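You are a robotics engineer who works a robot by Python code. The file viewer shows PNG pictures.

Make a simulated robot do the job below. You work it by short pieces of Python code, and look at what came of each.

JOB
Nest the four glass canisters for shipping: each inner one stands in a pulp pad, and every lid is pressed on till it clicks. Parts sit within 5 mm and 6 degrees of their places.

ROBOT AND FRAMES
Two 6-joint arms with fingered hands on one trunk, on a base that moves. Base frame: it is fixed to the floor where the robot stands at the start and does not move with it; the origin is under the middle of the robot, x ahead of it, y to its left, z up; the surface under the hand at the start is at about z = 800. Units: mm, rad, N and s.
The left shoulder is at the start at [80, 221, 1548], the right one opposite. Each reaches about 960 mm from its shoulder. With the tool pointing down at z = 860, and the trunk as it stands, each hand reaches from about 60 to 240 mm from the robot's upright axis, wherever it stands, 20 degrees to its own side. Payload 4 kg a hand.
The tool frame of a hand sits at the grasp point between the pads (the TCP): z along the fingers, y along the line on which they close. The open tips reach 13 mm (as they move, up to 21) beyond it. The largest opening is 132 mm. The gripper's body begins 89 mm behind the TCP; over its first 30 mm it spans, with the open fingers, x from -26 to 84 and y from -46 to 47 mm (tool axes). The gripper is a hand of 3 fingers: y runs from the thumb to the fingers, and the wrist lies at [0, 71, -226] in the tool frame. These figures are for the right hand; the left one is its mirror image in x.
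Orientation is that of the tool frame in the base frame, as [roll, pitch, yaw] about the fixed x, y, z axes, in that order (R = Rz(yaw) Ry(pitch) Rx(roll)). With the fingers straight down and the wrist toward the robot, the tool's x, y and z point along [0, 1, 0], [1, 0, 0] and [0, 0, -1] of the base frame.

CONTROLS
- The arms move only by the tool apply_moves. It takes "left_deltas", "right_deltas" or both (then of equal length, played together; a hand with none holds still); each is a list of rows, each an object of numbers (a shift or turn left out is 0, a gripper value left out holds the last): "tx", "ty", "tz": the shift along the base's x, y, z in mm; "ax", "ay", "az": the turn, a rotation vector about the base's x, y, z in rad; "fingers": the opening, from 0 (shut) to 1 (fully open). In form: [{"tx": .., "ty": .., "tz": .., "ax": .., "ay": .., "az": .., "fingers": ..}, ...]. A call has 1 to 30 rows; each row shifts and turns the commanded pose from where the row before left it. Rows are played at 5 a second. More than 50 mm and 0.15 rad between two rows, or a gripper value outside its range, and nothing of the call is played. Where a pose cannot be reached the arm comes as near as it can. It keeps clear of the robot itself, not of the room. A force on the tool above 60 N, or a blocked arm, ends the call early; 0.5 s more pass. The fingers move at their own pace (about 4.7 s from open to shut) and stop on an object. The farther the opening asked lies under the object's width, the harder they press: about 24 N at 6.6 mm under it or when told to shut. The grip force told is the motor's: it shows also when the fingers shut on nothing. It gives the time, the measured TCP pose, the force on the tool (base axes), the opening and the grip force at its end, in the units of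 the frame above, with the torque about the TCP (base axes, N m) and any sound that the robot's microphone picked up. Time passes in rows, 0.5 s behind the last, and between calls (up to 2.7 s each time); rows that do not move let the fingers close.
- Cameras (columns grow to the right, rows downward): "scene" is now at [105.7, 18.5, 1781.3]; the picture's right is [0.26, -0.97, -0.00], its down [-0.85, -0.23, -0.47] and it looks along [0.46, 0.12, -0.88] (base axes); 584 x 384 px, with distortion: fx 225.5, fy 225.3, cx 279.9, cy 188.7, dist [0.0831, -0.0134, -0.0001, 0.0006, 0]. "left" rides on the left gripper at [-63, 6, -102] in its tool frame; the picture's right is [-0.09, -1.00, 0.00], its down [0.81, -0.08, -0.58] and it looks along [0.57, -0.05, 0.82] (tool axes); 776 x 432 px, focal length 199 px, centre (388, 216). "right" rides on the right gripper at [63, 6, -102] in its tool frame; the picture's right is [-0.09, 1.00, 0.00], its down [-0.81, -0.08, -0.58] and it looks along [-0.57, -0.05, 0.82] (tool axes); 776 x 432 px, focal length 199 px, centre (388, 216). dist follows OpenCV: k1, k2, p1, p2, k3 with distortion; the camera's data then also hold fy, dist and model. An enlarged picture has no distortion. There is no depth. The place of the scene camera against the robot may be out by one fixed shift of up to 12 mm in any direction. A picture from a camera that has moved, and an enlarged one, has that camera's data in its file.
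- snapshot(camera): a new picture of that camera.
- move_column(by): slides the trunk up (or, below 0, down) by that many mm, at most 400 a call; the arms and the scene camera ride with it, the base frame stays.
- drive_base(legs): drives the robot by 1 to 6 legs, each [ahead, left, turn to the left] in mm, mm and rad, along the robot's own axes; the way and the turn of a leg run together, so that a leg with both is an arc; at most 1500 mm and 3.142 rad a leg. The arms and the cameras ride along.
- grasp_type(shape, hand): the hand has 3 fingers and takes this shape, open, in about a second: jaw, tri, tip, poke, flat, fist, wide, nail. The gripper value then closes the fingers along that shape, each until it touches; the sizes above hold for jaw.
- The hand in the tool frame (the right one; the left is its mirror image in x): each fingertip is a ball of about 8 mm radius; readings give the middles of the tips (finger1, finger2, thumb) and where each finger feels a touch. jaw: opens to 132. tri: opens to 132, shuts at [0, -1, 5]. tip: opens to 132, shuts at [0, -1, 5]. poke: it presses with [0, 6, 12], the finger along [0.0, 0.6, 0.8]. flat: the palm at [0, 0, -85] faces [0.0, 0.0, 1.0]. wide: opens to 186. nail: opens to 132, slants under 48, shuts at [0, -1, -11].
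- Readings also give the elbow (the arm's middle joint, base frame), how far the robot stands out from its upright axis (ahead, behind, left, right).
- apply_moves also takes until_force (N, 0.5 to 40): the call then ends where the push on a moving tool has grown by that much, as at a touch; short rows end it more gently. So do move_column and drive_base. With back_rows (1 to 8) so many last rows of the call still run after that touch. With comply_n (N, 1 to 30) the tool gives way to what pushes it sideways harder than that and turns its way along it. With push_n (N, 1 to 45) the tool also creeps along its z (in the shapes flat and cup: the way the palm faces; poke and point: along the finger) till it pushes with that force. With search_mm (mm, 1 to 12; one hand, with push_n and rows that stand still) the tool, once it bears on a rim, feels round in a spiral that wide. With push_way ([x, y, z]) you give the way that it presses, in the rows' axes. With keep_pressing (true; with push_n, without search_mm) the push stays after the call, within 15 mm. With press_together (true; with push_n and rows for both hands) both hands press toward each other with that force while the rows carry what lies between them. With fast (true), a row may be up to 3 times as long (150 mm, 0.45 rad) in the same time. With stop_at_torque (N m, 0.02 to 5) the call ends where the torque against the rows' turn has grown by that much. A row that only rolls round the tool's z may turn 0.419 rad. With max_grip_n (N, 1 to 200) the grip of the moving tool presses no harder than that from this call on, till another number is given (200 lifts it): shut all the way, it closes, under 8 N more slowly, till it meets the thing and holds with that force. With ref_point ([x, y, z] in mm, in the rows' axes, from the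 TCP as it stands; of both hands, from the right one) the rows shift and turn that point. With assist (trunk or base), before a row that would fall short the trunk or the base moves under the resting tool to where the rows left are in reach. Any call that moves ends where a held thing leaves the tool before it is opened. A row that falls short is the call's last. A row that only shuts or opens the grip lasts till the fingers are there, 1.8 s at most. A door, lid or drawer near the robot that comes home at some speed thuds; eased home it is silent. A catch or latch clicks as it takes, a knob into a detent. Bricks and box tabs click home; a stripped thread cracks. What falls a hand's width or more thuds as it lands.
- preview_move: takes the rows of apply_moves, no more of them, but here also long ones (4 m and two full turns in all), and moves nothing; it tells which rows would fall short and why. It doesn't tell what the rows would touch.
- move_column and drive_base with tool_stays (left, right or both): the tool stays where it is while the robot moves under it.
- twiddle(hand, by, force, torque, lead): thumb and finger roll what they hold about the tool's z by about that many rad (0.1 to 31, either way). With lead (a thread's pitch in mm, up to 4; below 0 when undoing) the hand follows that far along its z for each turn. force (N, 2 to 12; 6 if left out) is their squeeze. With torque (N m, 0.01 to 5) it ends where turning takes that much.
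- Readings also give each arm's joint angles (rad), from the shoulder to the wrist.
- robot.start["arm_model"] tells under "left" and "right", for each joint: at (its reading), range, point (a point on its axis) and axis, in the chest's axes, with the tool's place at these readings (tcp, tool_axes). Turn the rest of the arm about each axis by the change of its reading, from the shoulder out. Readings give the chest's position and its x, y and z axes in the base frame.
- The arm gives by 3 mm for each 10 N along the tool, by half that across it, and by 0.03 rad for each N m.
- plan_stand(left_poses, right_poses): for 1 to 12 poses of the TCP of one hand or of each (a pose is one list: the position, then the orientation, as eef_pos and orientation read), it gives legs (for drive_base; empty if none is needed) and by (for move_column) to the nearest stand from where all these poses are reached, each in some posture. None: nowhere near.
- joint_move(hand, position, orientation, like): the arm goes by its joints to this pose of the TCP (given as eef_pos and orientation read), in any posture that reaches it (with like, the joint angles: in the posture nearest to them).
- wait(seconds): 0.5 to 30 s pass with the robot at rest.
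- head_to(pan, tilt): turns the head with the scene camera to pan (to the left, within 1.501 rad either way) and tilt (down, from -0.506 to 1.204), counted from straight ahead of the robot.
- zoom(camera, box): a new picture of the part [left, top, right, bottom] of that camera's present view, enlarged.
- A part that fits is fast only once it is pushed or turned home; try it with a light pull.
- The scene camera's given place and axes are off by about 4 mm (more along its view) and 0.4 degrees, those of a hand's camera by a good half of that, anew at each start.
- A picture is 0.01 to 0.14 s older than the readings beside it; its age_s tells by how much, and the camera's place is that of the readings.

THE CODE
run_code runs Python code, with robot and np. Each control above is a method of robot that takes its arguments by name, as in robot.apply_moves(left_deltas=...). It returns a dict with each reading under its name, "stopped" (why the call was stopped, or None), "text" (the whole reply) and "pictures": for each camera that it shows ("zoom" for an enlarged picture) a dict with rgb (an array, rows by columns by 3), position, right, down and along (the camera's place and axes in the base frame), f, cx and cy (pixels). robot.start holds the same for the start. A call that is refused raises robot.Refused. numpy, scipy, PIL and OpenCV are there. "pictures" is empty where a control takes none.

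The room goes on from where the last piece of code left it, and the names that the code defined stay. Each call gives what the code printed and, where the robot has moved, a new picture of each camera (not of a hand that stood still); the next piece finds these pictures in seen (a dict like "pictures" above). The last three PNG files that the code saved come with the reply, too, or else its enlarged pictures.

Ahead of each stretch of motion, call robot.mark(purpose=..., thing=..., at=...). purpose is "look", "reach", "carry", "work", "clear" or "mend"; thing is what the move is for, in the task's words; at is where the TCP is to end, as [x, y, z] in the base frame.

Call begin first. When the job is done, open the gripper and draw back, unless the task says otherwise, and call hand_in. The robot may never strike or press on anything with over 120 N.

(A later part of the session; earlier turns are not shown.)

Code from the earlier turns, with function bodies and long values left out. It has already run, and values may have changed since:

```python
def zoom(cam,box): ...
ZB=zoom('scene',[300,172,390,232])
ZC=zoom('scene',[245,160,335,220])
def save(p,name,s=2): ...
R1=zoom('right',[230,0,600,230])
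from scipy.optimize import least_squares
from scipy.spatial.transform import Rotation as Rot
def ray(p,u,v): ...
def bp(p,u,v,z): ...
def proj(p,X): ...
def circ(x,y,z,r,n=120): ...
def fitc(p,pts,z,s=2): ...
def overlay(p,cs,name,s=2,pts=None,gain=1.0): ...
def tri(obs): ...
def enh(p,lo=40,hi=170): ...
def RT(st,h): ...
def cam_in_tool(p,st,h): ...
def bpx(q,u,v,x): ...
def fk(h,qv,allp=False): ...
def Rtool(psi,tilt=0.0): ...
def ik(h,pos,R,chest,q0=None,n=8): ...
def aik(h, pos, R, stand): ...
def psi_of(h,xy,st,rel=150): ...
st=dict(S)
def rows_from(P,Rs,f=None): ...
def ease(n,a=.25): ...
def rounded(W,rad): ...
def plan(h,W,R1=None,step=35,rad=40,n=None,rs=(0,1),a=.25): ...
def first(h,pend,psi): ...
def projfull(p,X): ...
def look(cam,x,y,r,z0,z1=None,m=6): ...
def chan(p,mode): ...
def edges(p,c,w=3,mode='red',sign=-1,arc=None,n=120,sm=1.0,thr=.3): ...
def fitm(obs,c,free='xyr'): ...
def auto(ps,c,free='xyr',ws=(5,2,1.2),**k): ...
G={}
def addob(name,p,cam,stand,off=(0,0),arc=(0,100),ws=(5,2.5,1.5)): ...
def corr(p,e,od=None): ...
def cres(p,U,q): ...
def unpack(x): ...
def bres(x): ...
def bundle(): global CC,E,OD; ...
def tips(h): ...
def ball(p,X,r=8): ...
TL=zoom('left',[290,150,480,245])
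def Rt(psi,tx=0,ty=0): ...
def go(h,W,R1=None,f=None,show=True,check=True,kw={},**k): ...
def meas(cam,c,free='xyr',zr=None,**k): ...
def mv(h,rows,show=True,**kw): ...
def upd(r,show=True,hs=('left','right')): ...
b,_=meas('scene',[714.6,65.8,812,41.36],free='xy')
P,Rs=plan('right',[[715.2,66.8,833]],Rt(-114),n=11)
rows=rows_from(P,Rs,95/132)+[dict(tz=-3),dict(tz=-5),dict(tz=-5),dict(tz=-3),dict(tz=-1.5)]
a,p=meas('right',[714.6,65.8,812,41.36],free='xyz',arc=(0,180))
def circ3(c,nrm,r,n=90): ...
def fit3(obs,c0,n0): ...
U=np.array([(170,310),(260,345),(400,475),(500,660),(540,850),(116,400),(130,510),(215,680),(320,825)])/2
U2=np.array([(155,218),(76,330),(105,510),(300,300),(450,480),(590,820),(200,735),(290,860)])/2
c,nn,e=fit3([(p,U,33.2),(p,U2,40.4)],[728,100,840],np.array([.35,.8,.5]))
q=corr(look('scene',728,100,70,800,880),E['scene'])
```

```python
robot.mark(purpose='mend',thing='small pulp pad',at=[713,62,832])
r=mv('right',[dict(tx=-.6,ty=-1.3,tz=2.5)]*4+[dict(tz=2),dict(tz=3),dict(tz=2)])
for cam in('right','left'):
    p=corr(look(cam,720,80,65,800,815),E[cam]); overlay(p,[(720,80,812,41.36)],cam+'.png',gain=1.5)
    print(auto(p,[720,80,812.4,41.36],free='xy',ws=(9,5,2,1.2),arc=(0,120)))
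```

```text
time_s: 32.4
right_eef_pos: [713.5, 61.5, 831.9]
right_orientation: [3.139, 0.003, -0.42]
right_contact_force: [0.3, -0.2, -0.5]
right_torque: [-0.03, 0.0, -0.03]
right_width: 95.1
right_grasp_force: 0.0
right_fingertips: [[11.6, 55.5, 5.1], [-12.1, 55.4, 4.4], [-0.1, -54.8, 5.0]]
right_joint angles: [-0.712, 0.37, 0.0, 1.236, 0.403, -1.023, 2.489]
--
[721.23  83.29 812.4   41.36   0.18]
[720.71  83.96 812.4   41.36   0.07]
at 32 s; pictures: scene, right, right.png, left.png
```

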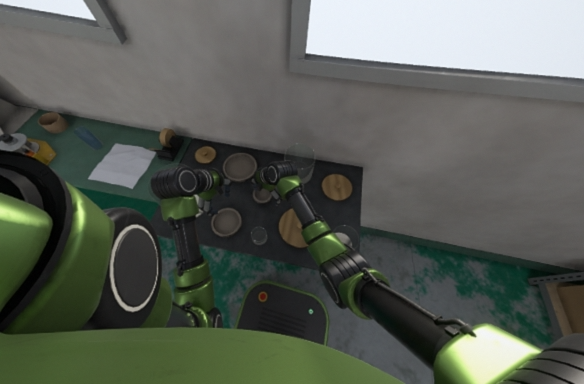

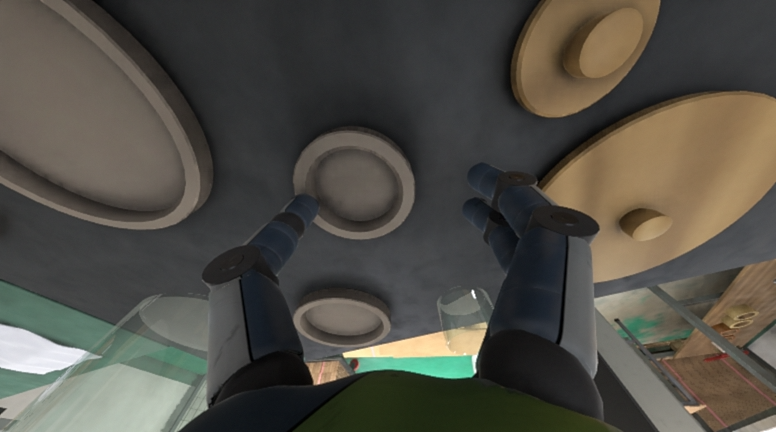

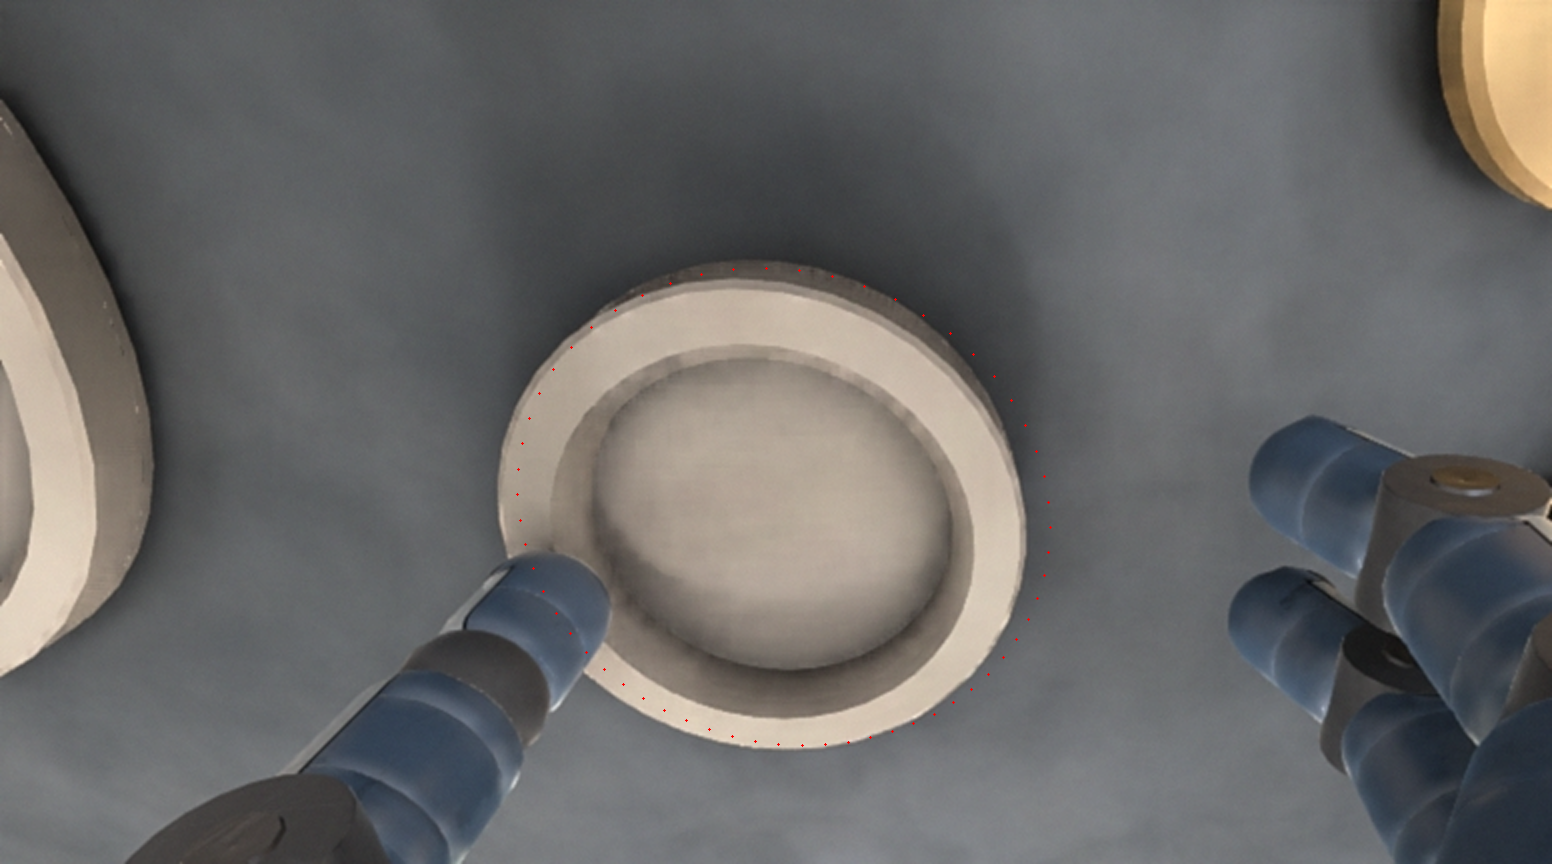

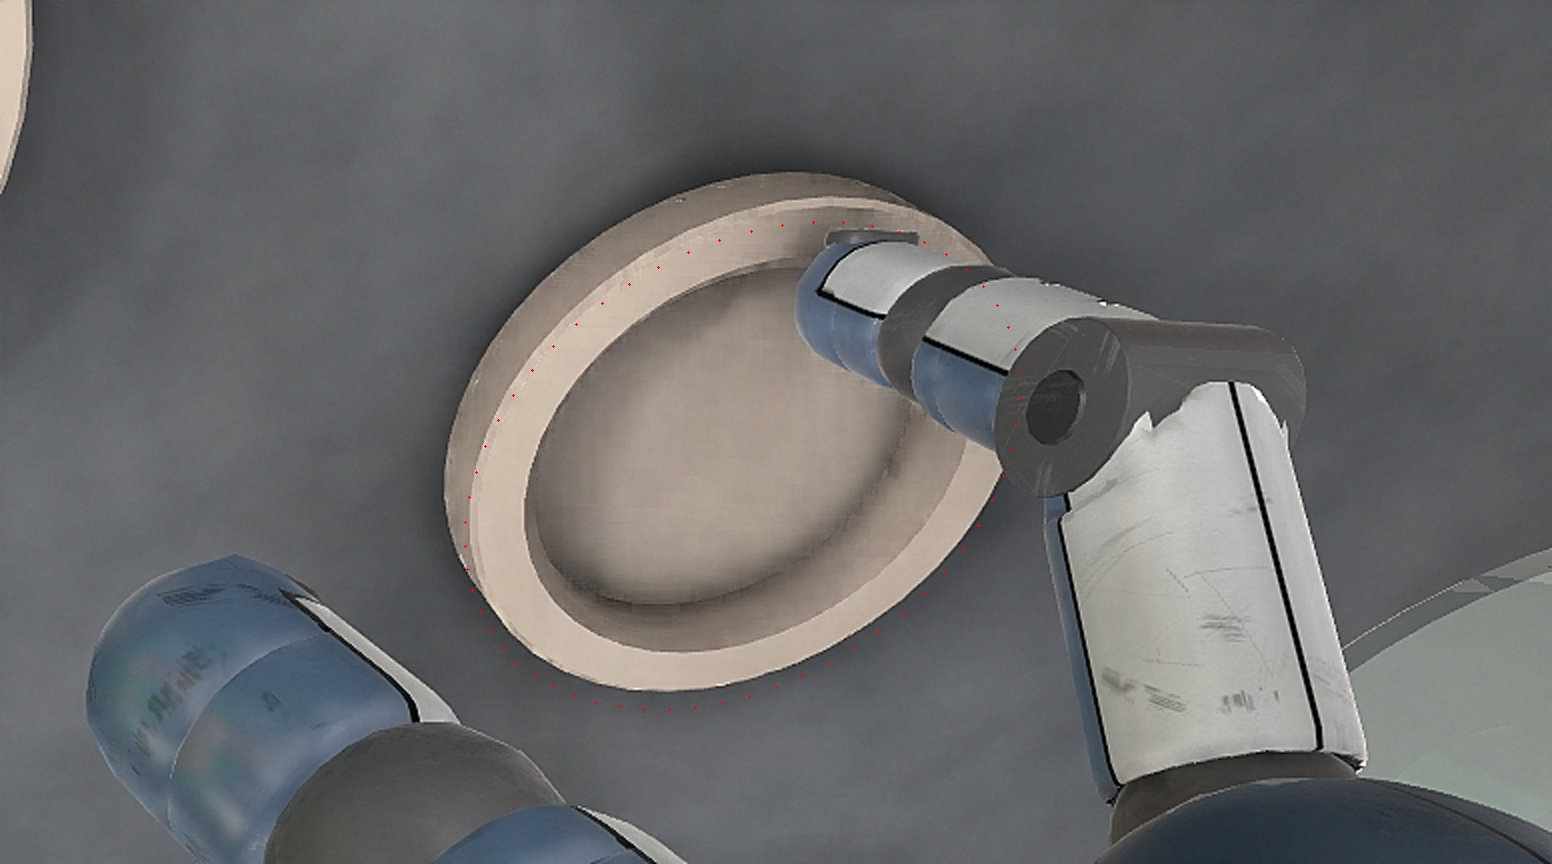

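```python
def c0(p,cam): return corr(p,E[cam],OD)
h2=lambda L:np.array(L)/2
C2t=fitm([(c0(ZB,'scene'),h2([(870,371),(960,397),(1028,500),(1000,592),(900,626),(800,578),(749,478),(785,400)])),(c0(R1,'right'),h2([(252,630),(290,740),(430,809),(540,765),(573,690),(530,590),(380,520),(290,555)]))],[565,-245,885,46],'xyzr'); print('C2',C2t)
print('C1 bot',fitc(c0(ZC,'scene'),[(587,595),(605,645),(665,671),(725,650),(745,610)],799))
print('C1 top',fitm([(c0(ZC,'scene'),h2([(672,477),(755,555),(672,626),(591,545),(615,500),(733,500),(615,603)])),(corr(TL,E['left']),h2([(780,653),(690,678),(620,770),(650,843),(930,775),(900,838),(870,682)]))],[541,60,842,29],'xyzr'))
robot.mark(purpose='reach',thing='small pulp pad',at=[721,84,815.5])
r=go('right',[[721.2,84,832],[721.2,84,815.5]],Rt(-114),n=8,rad=6)
r=mv('right',[dict(fingers=0),{},{}],max_grip_n=8)
```

```text
C2 (array([ 564.09, -247.28,  880.92,   46.67]), np.float64(0.3376604005571089))
C1 bot [538.99  59.69  29.43   0.35]
C1 top (array([538.07,  59.65, 843.05,  29.35]), np.float64(0.27345111499815644))
time_s: 34.7
right_eef_pos: [721.3, 85.3, 816.2]
right_orientation: [3.139, 0.003, -0.42]
right_contact_force: [-0.6, 0.0, 0.0]
right_torque: [-0.02, 0.01, 0.01]
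right_width: 94.4
right_grasp_force: 0.0
right_fingertips: [[11.6, 55.5, 5.1], [-12.1, 55.4, 4.4], [-1.2, -57.1, 4.2]]
right_joint angles: [-0.738, 0.436, 0.0, 1.086, 0.41, -0.935, 2.478]
--
time_s: 36.2
right_eef_pos: [721.3, 84.9, 816.5]
right_orientation: [3.139, 0.003, -0.42]
right_contact_force: [0.8, -0.3, -0.5]
right_mean force: [0.24, -0.02, 0.0]
right_torque: [0.05, 0.0, 0.0]
right_width: 75.4
right_grasp_force: 8.6
right_fingertips: [[12.2, 46.8, 5.0], [-12.3, 46.3, 4.9], [-0.3, -47.3, 4.1]]
right_touch: [[11.0, 41.0, 4.5], [-11.1, 40.7, 4.7], [-1.4, -40.2, 4.0]]
right_joint angles: [-0.737, 0.436, 0.0, 1.087, 0.41, -0.937, 2.478]
--
at 36 s; pictures: scene, right
```

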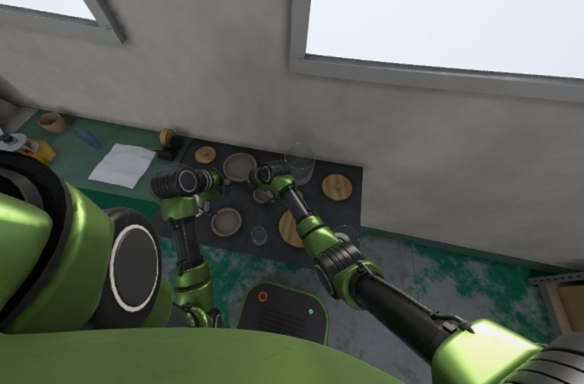

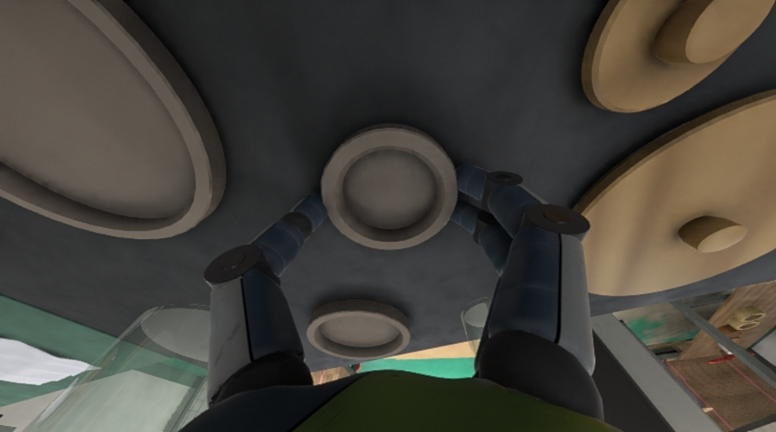

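```python
robot.mark(purpose='carry',thing='small pulp pad',at=[563,-246,897])
r=go('right',[[721,85,925],[563,-246,925],[563,-246,912]],Rt(-135),rad=[80,12])
p=corr(look('right',563,-246,58,880,910),E['right'])
a=auto(p,[563,-246,908,41.36],free='xyz',arc=(0,180)); print(a)
overlay(p,[a[:4],(563,-246,883,46.2),(563,-246,799,46.2)],'a.png',gain=1.5)
q=corr(look('left',563,-246,60,800,920),E['left']); overlay(q,[a[:4],(563,-246,883,46.2),(563,-246,799,46.2)],'b.png',gain=1.5)
s_=corr(look('scene',563,-246,60,800,920),E['scene']); overlay(s_,[a[:4],(563,-246,883,46.2),(563,-246,799,46.2)],'c.png',gain=1.5)
```

```text
time_s: 41.0
right_eef_pos: [561.6, -247.8, 913.3]
right_orientation: [-3.137, -0.003, -0.782]
right_contact_force: [-0.7, 0.1, 0.1]
right_torque: [0.01, 0.01, 0.0]
right_width: 75.4
right_grasp_force: 7.7
right_fingertips: [[11.8, 46.7, 5.2], [-12.3, 46.3, 4.9], [-0.3, -47.3, 4.1]]
right_touch: [[10.0, 41.1, 5.3], [-11.1, 39.4, 4.7], [-1.8, -40.1, 4.8]]
right_joint angles: [-0.098, -0.328, 0.0, 2.258, 0.485, -1.41, 2.396]
--
[ 562.69 -249.34  907.15   41.36    0.11]
at 41 s; pictures: scene, right, a.png, b.png, c.png
```

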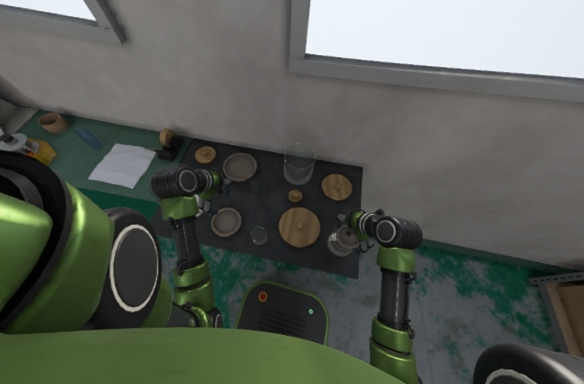

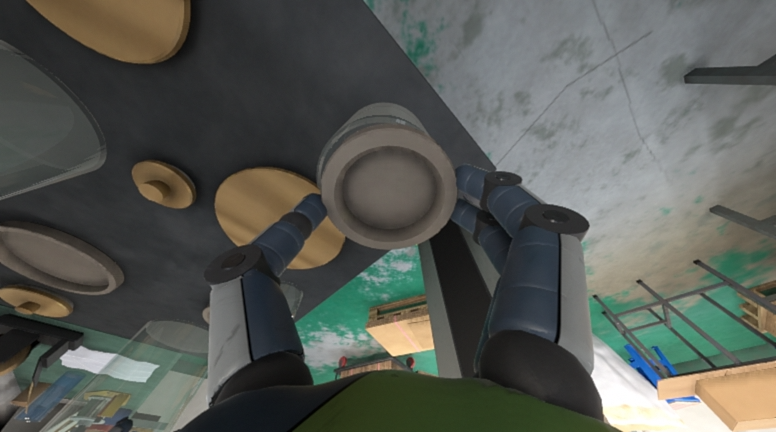

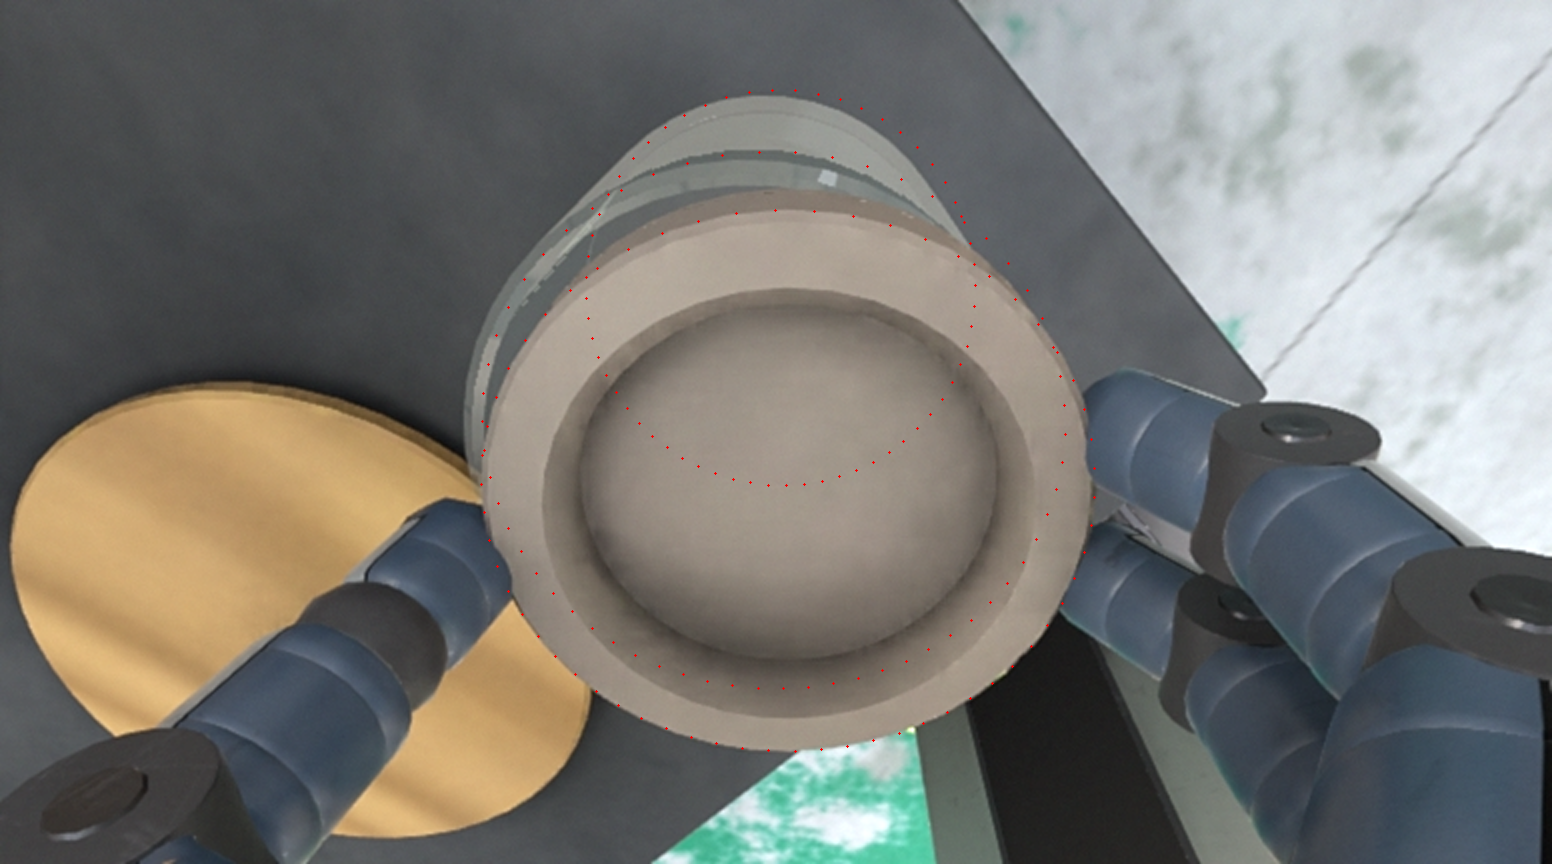

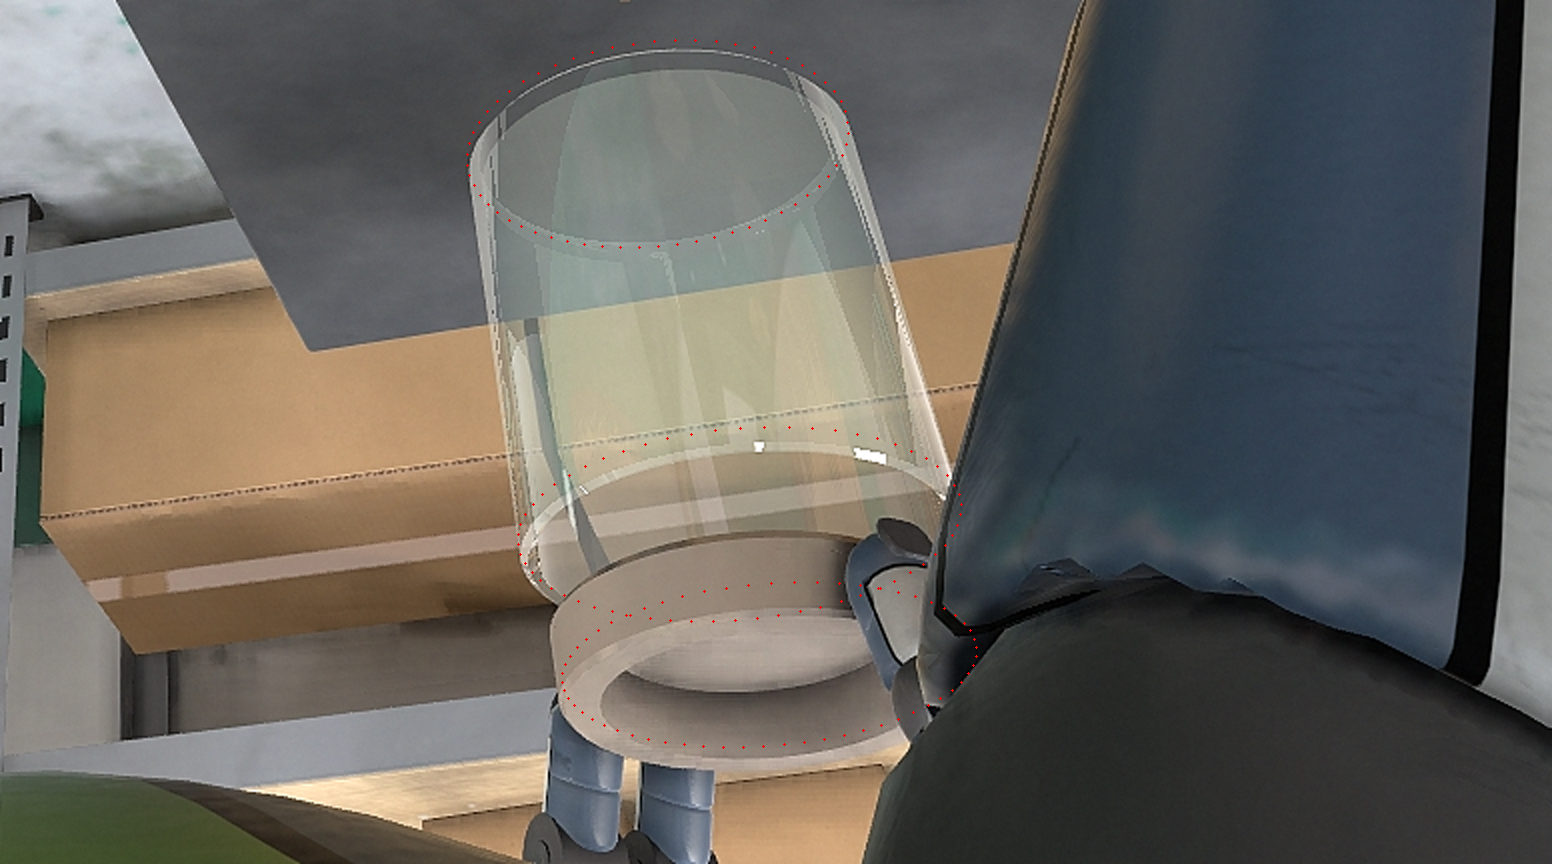

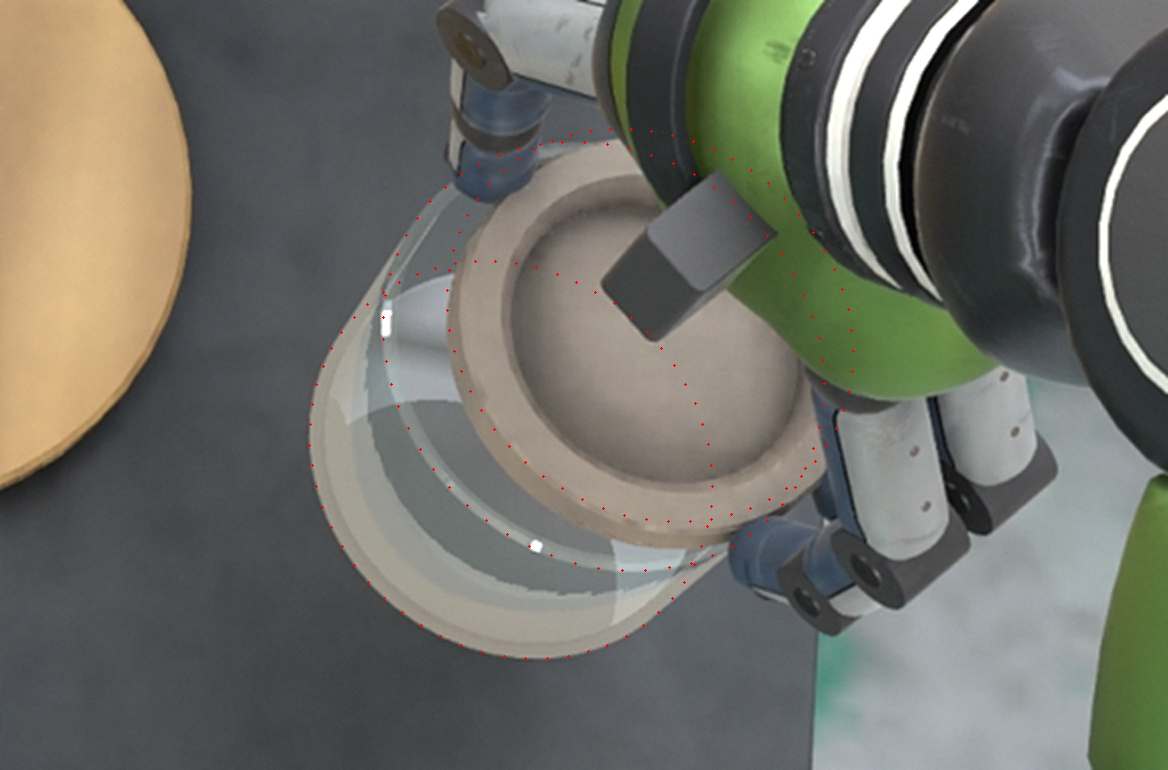

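```python
for z in (883,885):
    print('R rim',fitm([(p,h2([(463,420),(470,360),(500,297),(650,177),(750,159),(840,170),(900,198)]))],[563,-246,z,46.2],'xy'))
    print('S rim',fitm([(s_,h2([(380,320),(398,245),(440,190),(395,410),(447,490),(535,552),(620,575),(690,565),(570,140)]))],[563,-246,z,46.2],'xy'))
print('R bot',fitm([(p,h2([(765,95),(680,115),(620,165),(850,115),(900,160)]))],[563,-246,800,46.2],'xy'))
print('S bot',auto(s_,[563,-246,800,46.2],free='xyr',arc=(95,180),ws=(2,1.2)))
print('L rim',fitm([(q,h2([(780,441),(650,462),(560,503),(519,555),(545,597),(880,452),(935,482)]))],[563,-245,885,46.2],'xz'))
print('L pad',fitm([(q,h2([(800,609),(680,622),(590,660),(560,705),(610,752),(720,770),(850,755)]))],[563,-248,909,41.2],'xz'))
for z in (908,910):
    print('R pad',auto(p,[562.7,-249,z,41.36],free='xy',arc=(0,180),ws=(2,1.5)),'S pad',auto(s_,[562,-248,z,41.36],free='xy',arc=(0,130),ws=(2,1.5)))
```

```text
R rim (array([ 564.89, -243.32,  883.  ,   46.2 ]), np.float64(0.1206979716206007))
S rim (array([ 562.59, -245.21,  883.  ,   46.2 ]), np.float64(0.08218109974825438))
R rim (array([ 564.58, -243.81,  885.  ,   46.2 ]), np.float64(0.13456209407401332))
S rim (array([ 561.98, -244.85,  885.  ,   46.2 ]), np.float64(0.07618084083619436))
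R bot (array([ 564.67, -243.44,  800.  ,   46.2 ]), np.float64(0.1284156660926783))
S bot [ 562.86 -245.75  800.     46.19    0.03]
L rim (array([ 563.84, -245.  ,  886.69,   46.2 ]), np.float64(0.8899266950524165))
L pad (array([ 561.68, -248.  ,  911.61,   41.2 ]), np.float64(0.1330892104718302))
R pad [ 563.32 -249.69  908.     41.36    0.45] S pad [ 561.8  -248.3   908.     41.36    0.52]
R pad [ 562.62 -250.05  910.     41.36    0.18] S pad [ 562.17 -247.69  910.     41.36    0.53]
at 41 s; pictures: none, as the robot has not moved
```

```python
Ui=h2([(790,288),(640,337),(542,490),(600,635),(780,717),(960,655),(1034,500),(960,352)])
Us=h2([(640,175),(545,215),(503,315),(545,425),(670,484),(770,450),(808,375)])
for z in (908,910,912):
    print(z,fitm([(p,Ui)],[563,-248,z,33.2],'xyr'),fitm([(s_,Us)],[563,-248,z,33.2],'xyr'))
print(fit3([(p,Ui,33.2),(p,h2([(790,211),(590,283),(486,490),(580,675),(790,750),(1000,672),(1092,490),(1010,300)]),41.2)],[562,-249,909],np.array([0,0,1.])))
overlay(s_,[ball(s_,X) for X in tips('right')]+[(562.7,-249.7,910,33.2),(562.7,-249.7,910,40.4)],'c.png',gain=1.5)
```

```text
908 (array([ 562.5 , -249.51,  908.  ,   32.88]), np.float64(0.15238456787550447)) (array([ 560.18, -250.19,  908.  ,   31.41]), np.float64(0.08313392786011065))
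910 (array([ 563.25, -250.42,  910.  ,   32.25]), np.float64(0.15575662537156632)) (array([ 559.49, -249.67,  910.  ,   31.33]), np.float64(0.0827453416652979))
912 (array([ 564.01, -251.33,  912.  ,   31.63]), np.float64(0.1591983726809545)) (array([ 558.8 , -249.15,  912.  ,   31.24]), np.float64(0.08235683786323023))
(array([ 562.22, -249.05,  906.63]), array([-0., -0.,  1.]), np.float64(0.18708740359526388))
at 41 s; pictures: c.png
```

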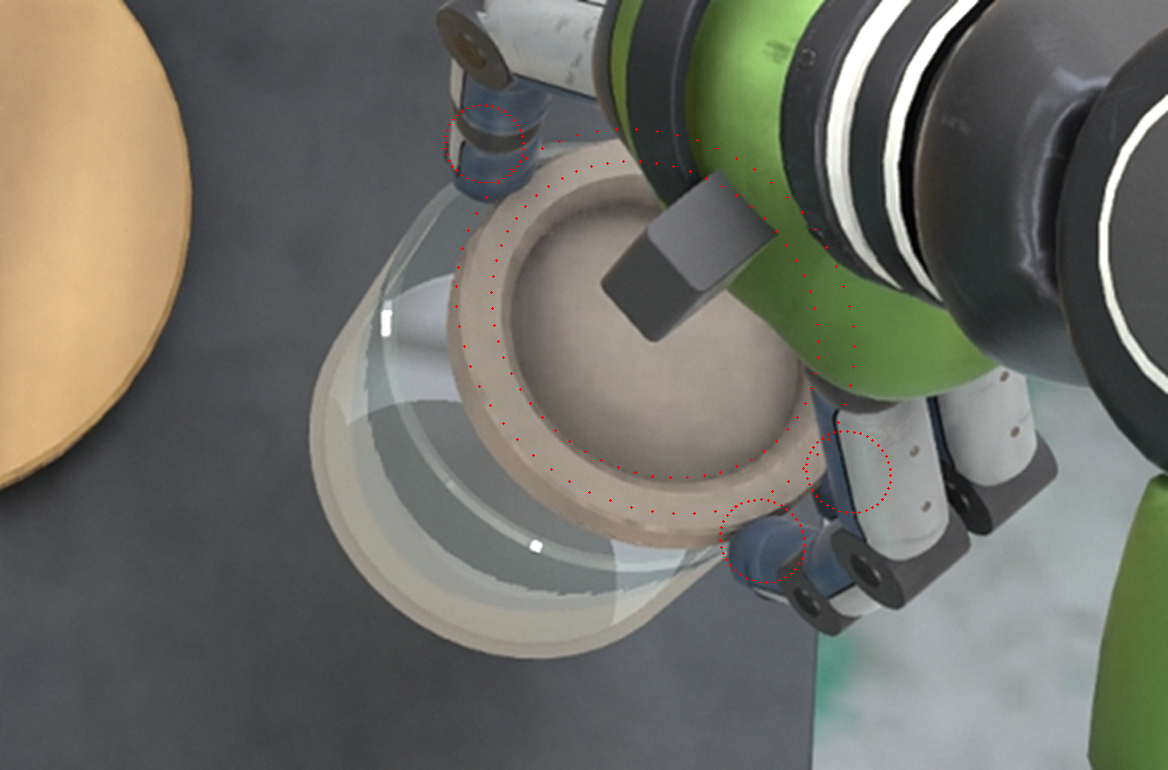

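```python
r=mv('right',[dict(tx=1.2,ty=2.7,tz=-1),dict(tx=1.1,ty=2.6,tz=-2),dict(tz=-3),dict(tz=-3),dict(tz=-2),dict(tz=-1.5),dict(tz=-1)],until_force=2)
p=corr(look('right',563,-246,58,880,910),E['right'])
a=auto(p,[564.7,-244,894,41.36],free='xyz',arc=(0,180),ws=(3,2,1.2)); print(a)
overlay(p,[a[:4],(564.7,-243.5,884,46.2)],'a.png',gain=1.5)
q=corr(look('left',563,-246,60,800,920),E['left']); overlay(q,[],'b.png',gain=1.5)
```

```text
time_s: 42.8
right_eef_pos: [566.6, -241.7, 899.2]
right_orientation: [-3.137, -0.003, -0.782]
right_contact_force: [0.3, 0.0, 2.3]
right_torque: [-0.08, 0.06, 0.0]
right_width: 75.4
right_grasp_force: 7.8
right_fingertips: [[11.8, 46.7, 5.2], [-12.3, 46.3, 4.9], [-0.3, -47.3, 4.1]]
right_touch: [[9.6, 41.1, 6.7], [-11.2, 41.1, 5.9], [-0.8, -40.1, 4.4]]
right_joint angles: [-0.122, -0.328, 0.0, 2.218, 0.476, -1.365, 2.4]
--
[ 564.99 -243.36  895.44   41.36    0.12]
at 43 s; pictures: scene, right, a.png, b.png
```

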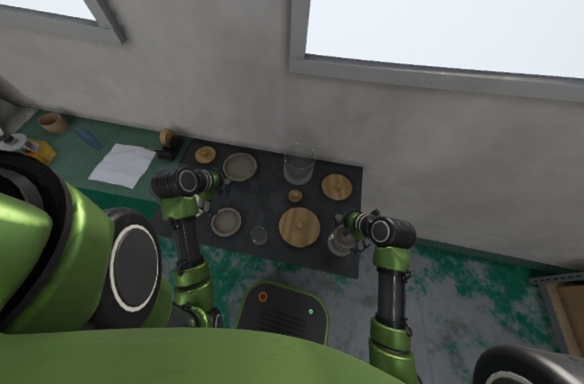

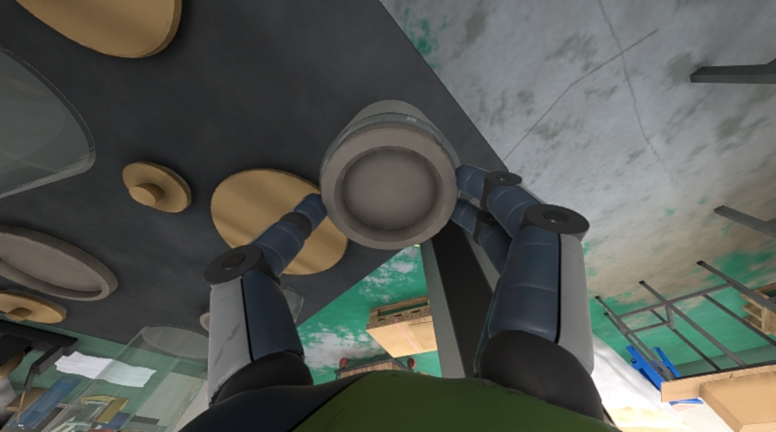

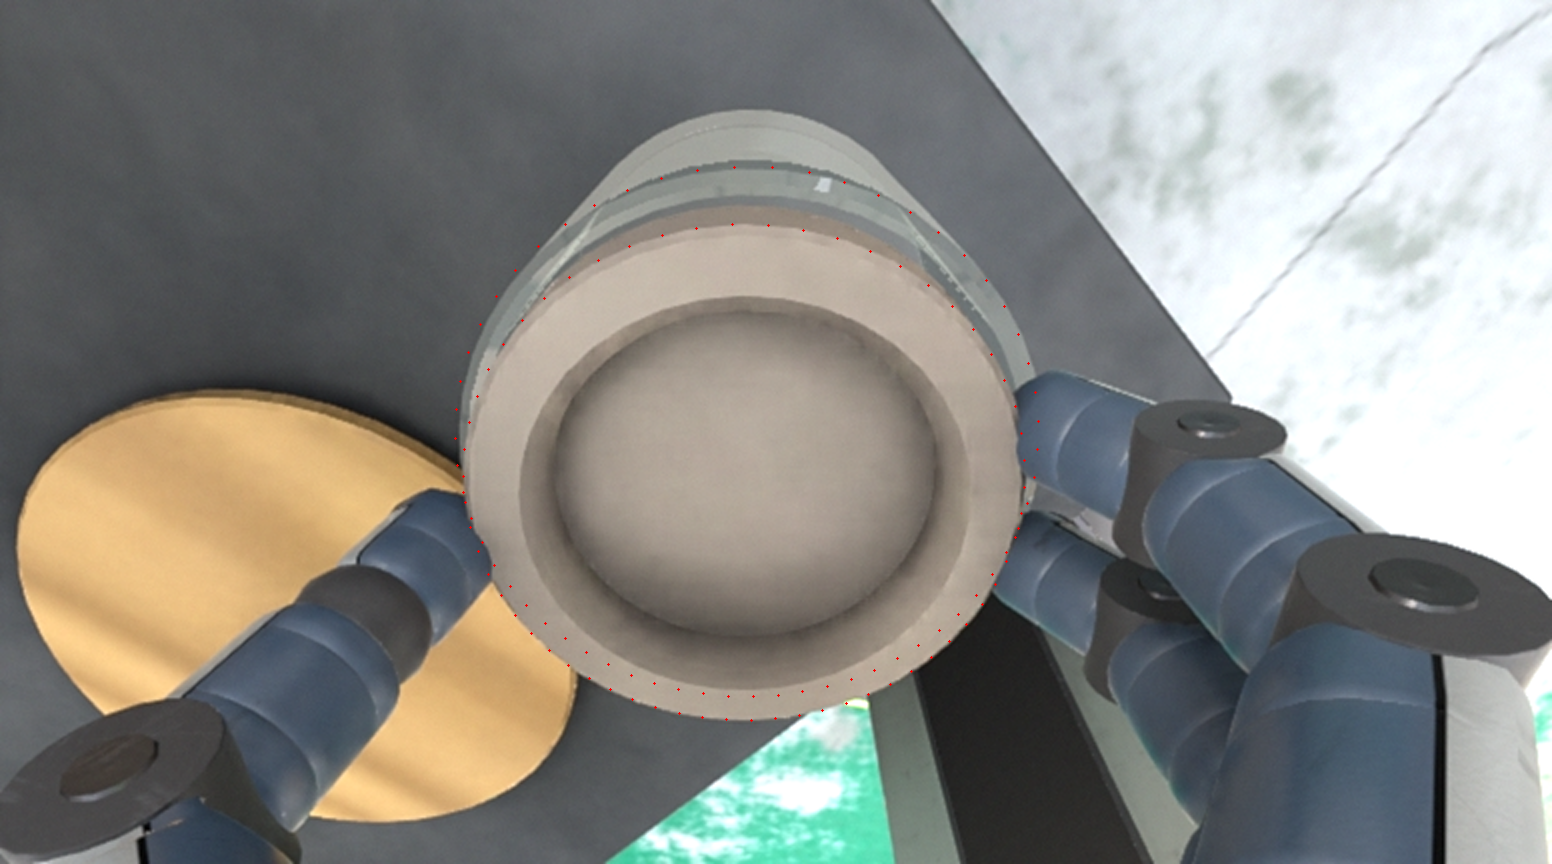

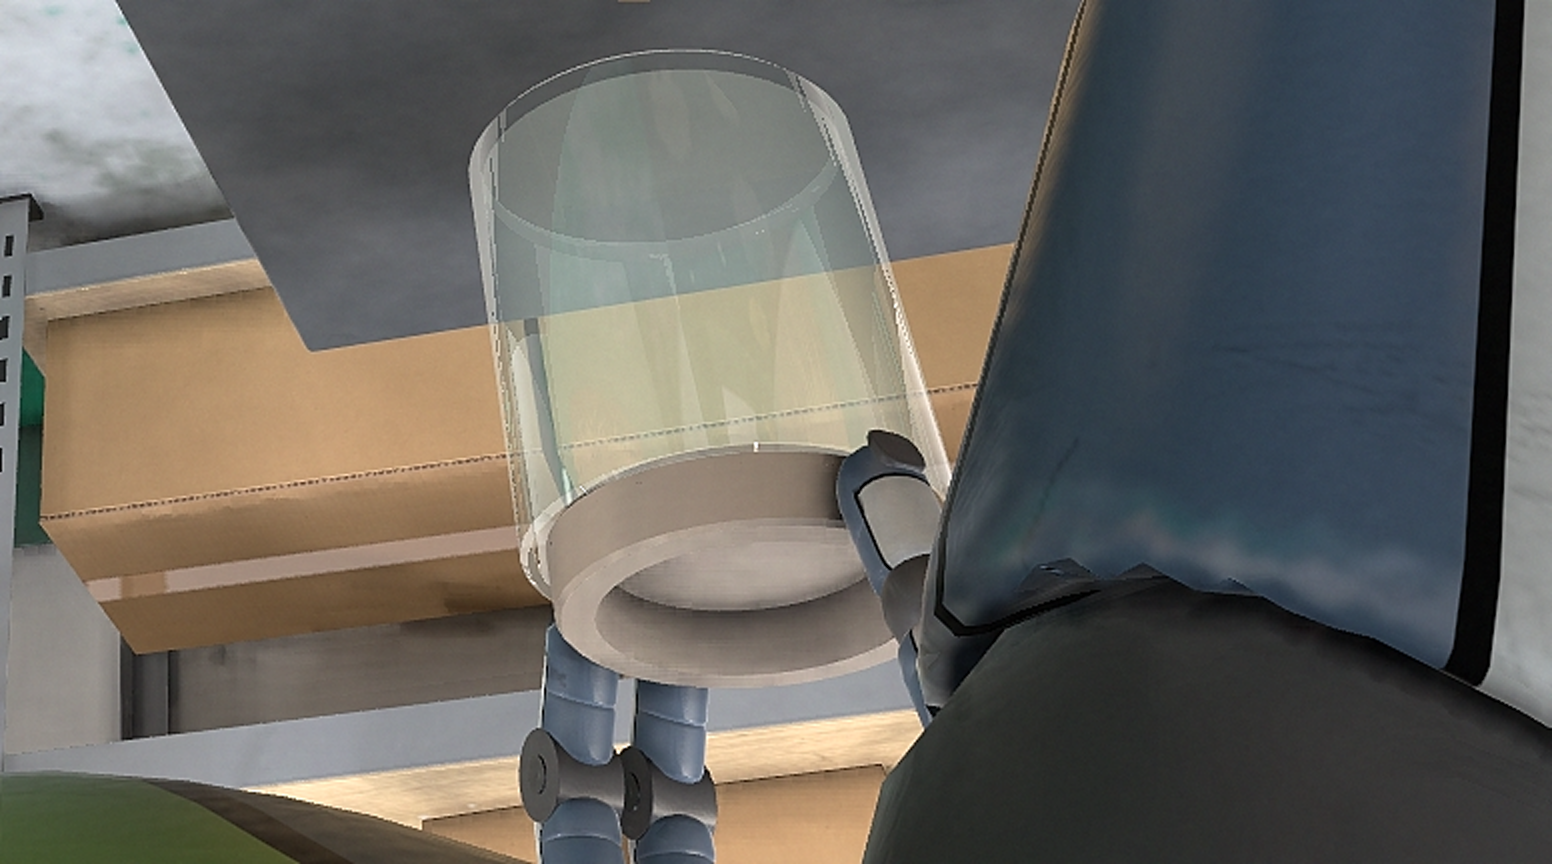

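```python
robot.mark(purpose='clear',thing='small pulp pad',at=[565,-242,905])
r=mv('right',[dict(fingers=88/132),{},dict(tz=2),dict(tz=4)])
p=corr(look('right',563,-246,50,800,890),E['right']); overlay(p,[],'a.png',gain=1.5)
q=corr(look('left',563,-246,60,800,920),E['left']); overlay(q,[],'b.png',gain=1.5)
```

```text
time_s: 44.8
right_eef_pos: [565.2, -241.4, 903.5]
right_orientation: [-3.137, -0.003, -0.782]
right_contact_force: [-0.8, 0.6, 0.3]
right_torque: [-0.02, -0.01, 0.0]
right_width: 88.3
right_grasp_force: 0.1
right_fingertips: [[12.0, 51.8, 5.5], [-12.5, 52.7, 4.9], [-0.4, -53.5, 4.3]]
right_joint angles: [-0.126, -0.325, 0.0, 2.229, 0.473, -1.377, 2.409]
--
at 45 s; pictures: scene, right, a.png, b.png
```

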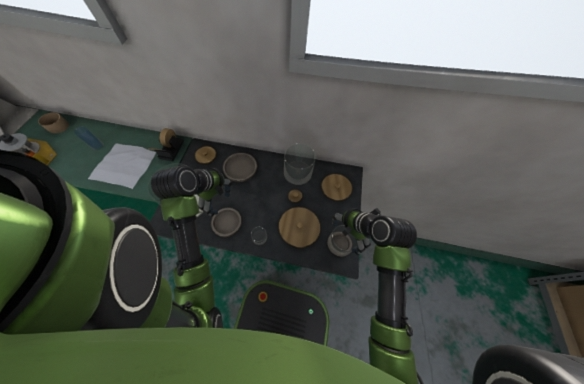

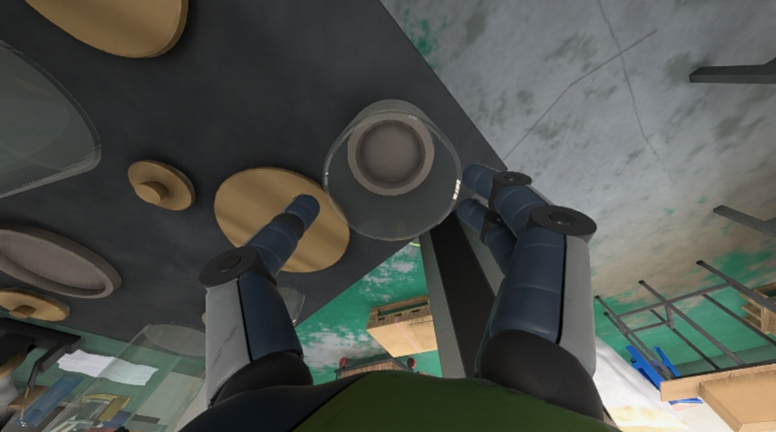

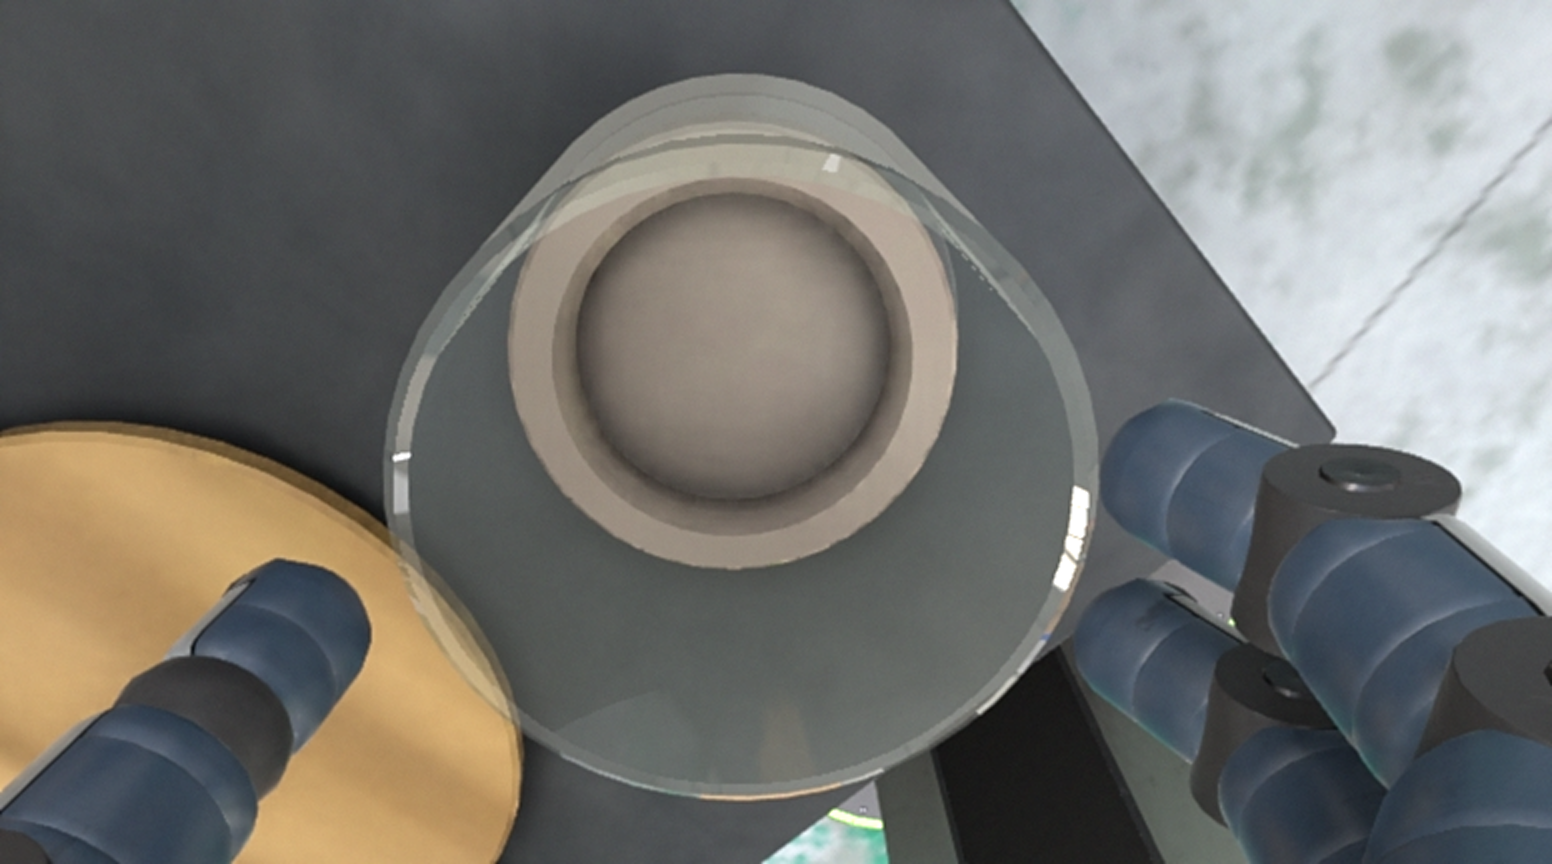

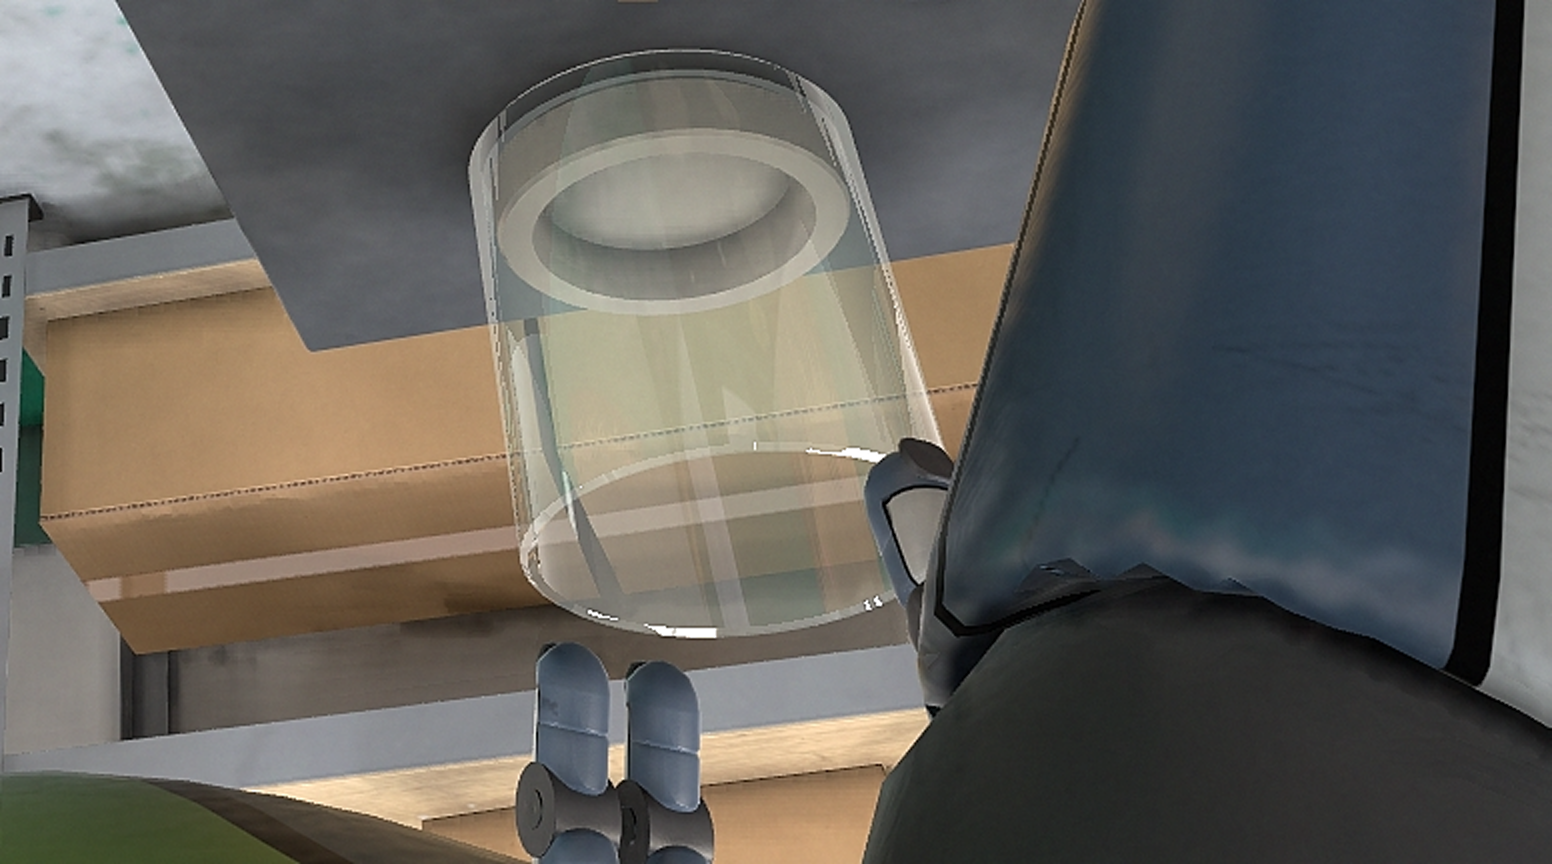

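```python
print('C2 rim',fitm([(p,h2([(385,470),(1099,470),(740,142),(740,800),(560,757),(940,745),(1050,645),(420,610)]))],[564.7,-243.5,885,46.2],'xyz'))
print('P1 in',auto(p,[564.7,-243.5,817,41.36],free='xyz',arc=(0,130),ws=(3,2,1.2)))
g=corr(G['L2','right'],E['right'])
top=fitm([(g,h2([(520,111),(700,152),(900,255),(1100,420),(1226,660),(1100,774),(800,715),(550,540),(380,310),(362,215)]))],[880,380,811,44.7],'xyr'); print(top)
c=top[0]
for nm,U in dict(knobtop=[(586,445),(630,419),(720,450),(810,555),(770,587),(680,555)],knobwide=[(700,403),(780,407),(860,450),(908,515)],side_hi=[(520,95),(700,135),(900,237),(1100,395),(1249,650)],side_lo=[(600,89),(800,140),(1000,255),(1200,440),(1288,630)]).items():
    print(nm,fitm([(g,h2(U))],[c[0],c[1],815,20],'zr'))
robot.mark(purpose='reach',thing='smallest lid',at=[732,-54,827])
r=go('right',[[565,-241,935],[732.5,-53,915],[732.5,-53,855]],Rt(-118),f=34,rad=[25,50],n=16)
a,p=meas('right',CC['L1'],free='xyz',arc=(0,150),mode='warm'); print(a); overlay(p,[a[:4]],'a.png',gain=1.5)
```

```text
C2 rim (array([ 564.31, -242.53,  884.22,   46.2 ]), np.float64(0.18987312522199318))
P1 in [ 564.75 -241.1   816.7    41.36    0.09]
(array([879.99, 380.05, 811.  ,  44.78]), np.float64(0.18183789306100806))
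knobtop (array([879.99, 380.05, 823.44,  11.33]), np.float64(0.1566739946490836))
knobwide (array([879.99, 380.05, 813.12,  11.49]), np.float64(0.05040236556331923))
side_hi (array([879.99, 380.05, 810.22,  46.75]), np.float64(0.08105903147171745))
side_lo (array([879.99, 380.05, 721.01,  91.59]), np.float64(19.43415738211661))
time_s: 48.6
right_eef_pos: [734.6, -53.0, 856.6]
right_orientation: [-3.138, 0.0, -0.491]
right_contact_force: [0.0, 0.0, -0.1]
right_torque: [0.0, -0.02, 0.02]
right_width: 34.0
right_grasp_force: 0.0
right_fingertips: [[11.6, 26.6, 5.8], [-12.5, 24.6, 4.6], [0.1, -26.9, 3.6]]
right_joint angles: [-0.497, 0.25, 0.0, 1.478, 0.459, -1.189, 2.398]
--
[733.4  -53.72 811.99  29.14   0.  ]
at 49 s; pictures: scene, right, a.png
```

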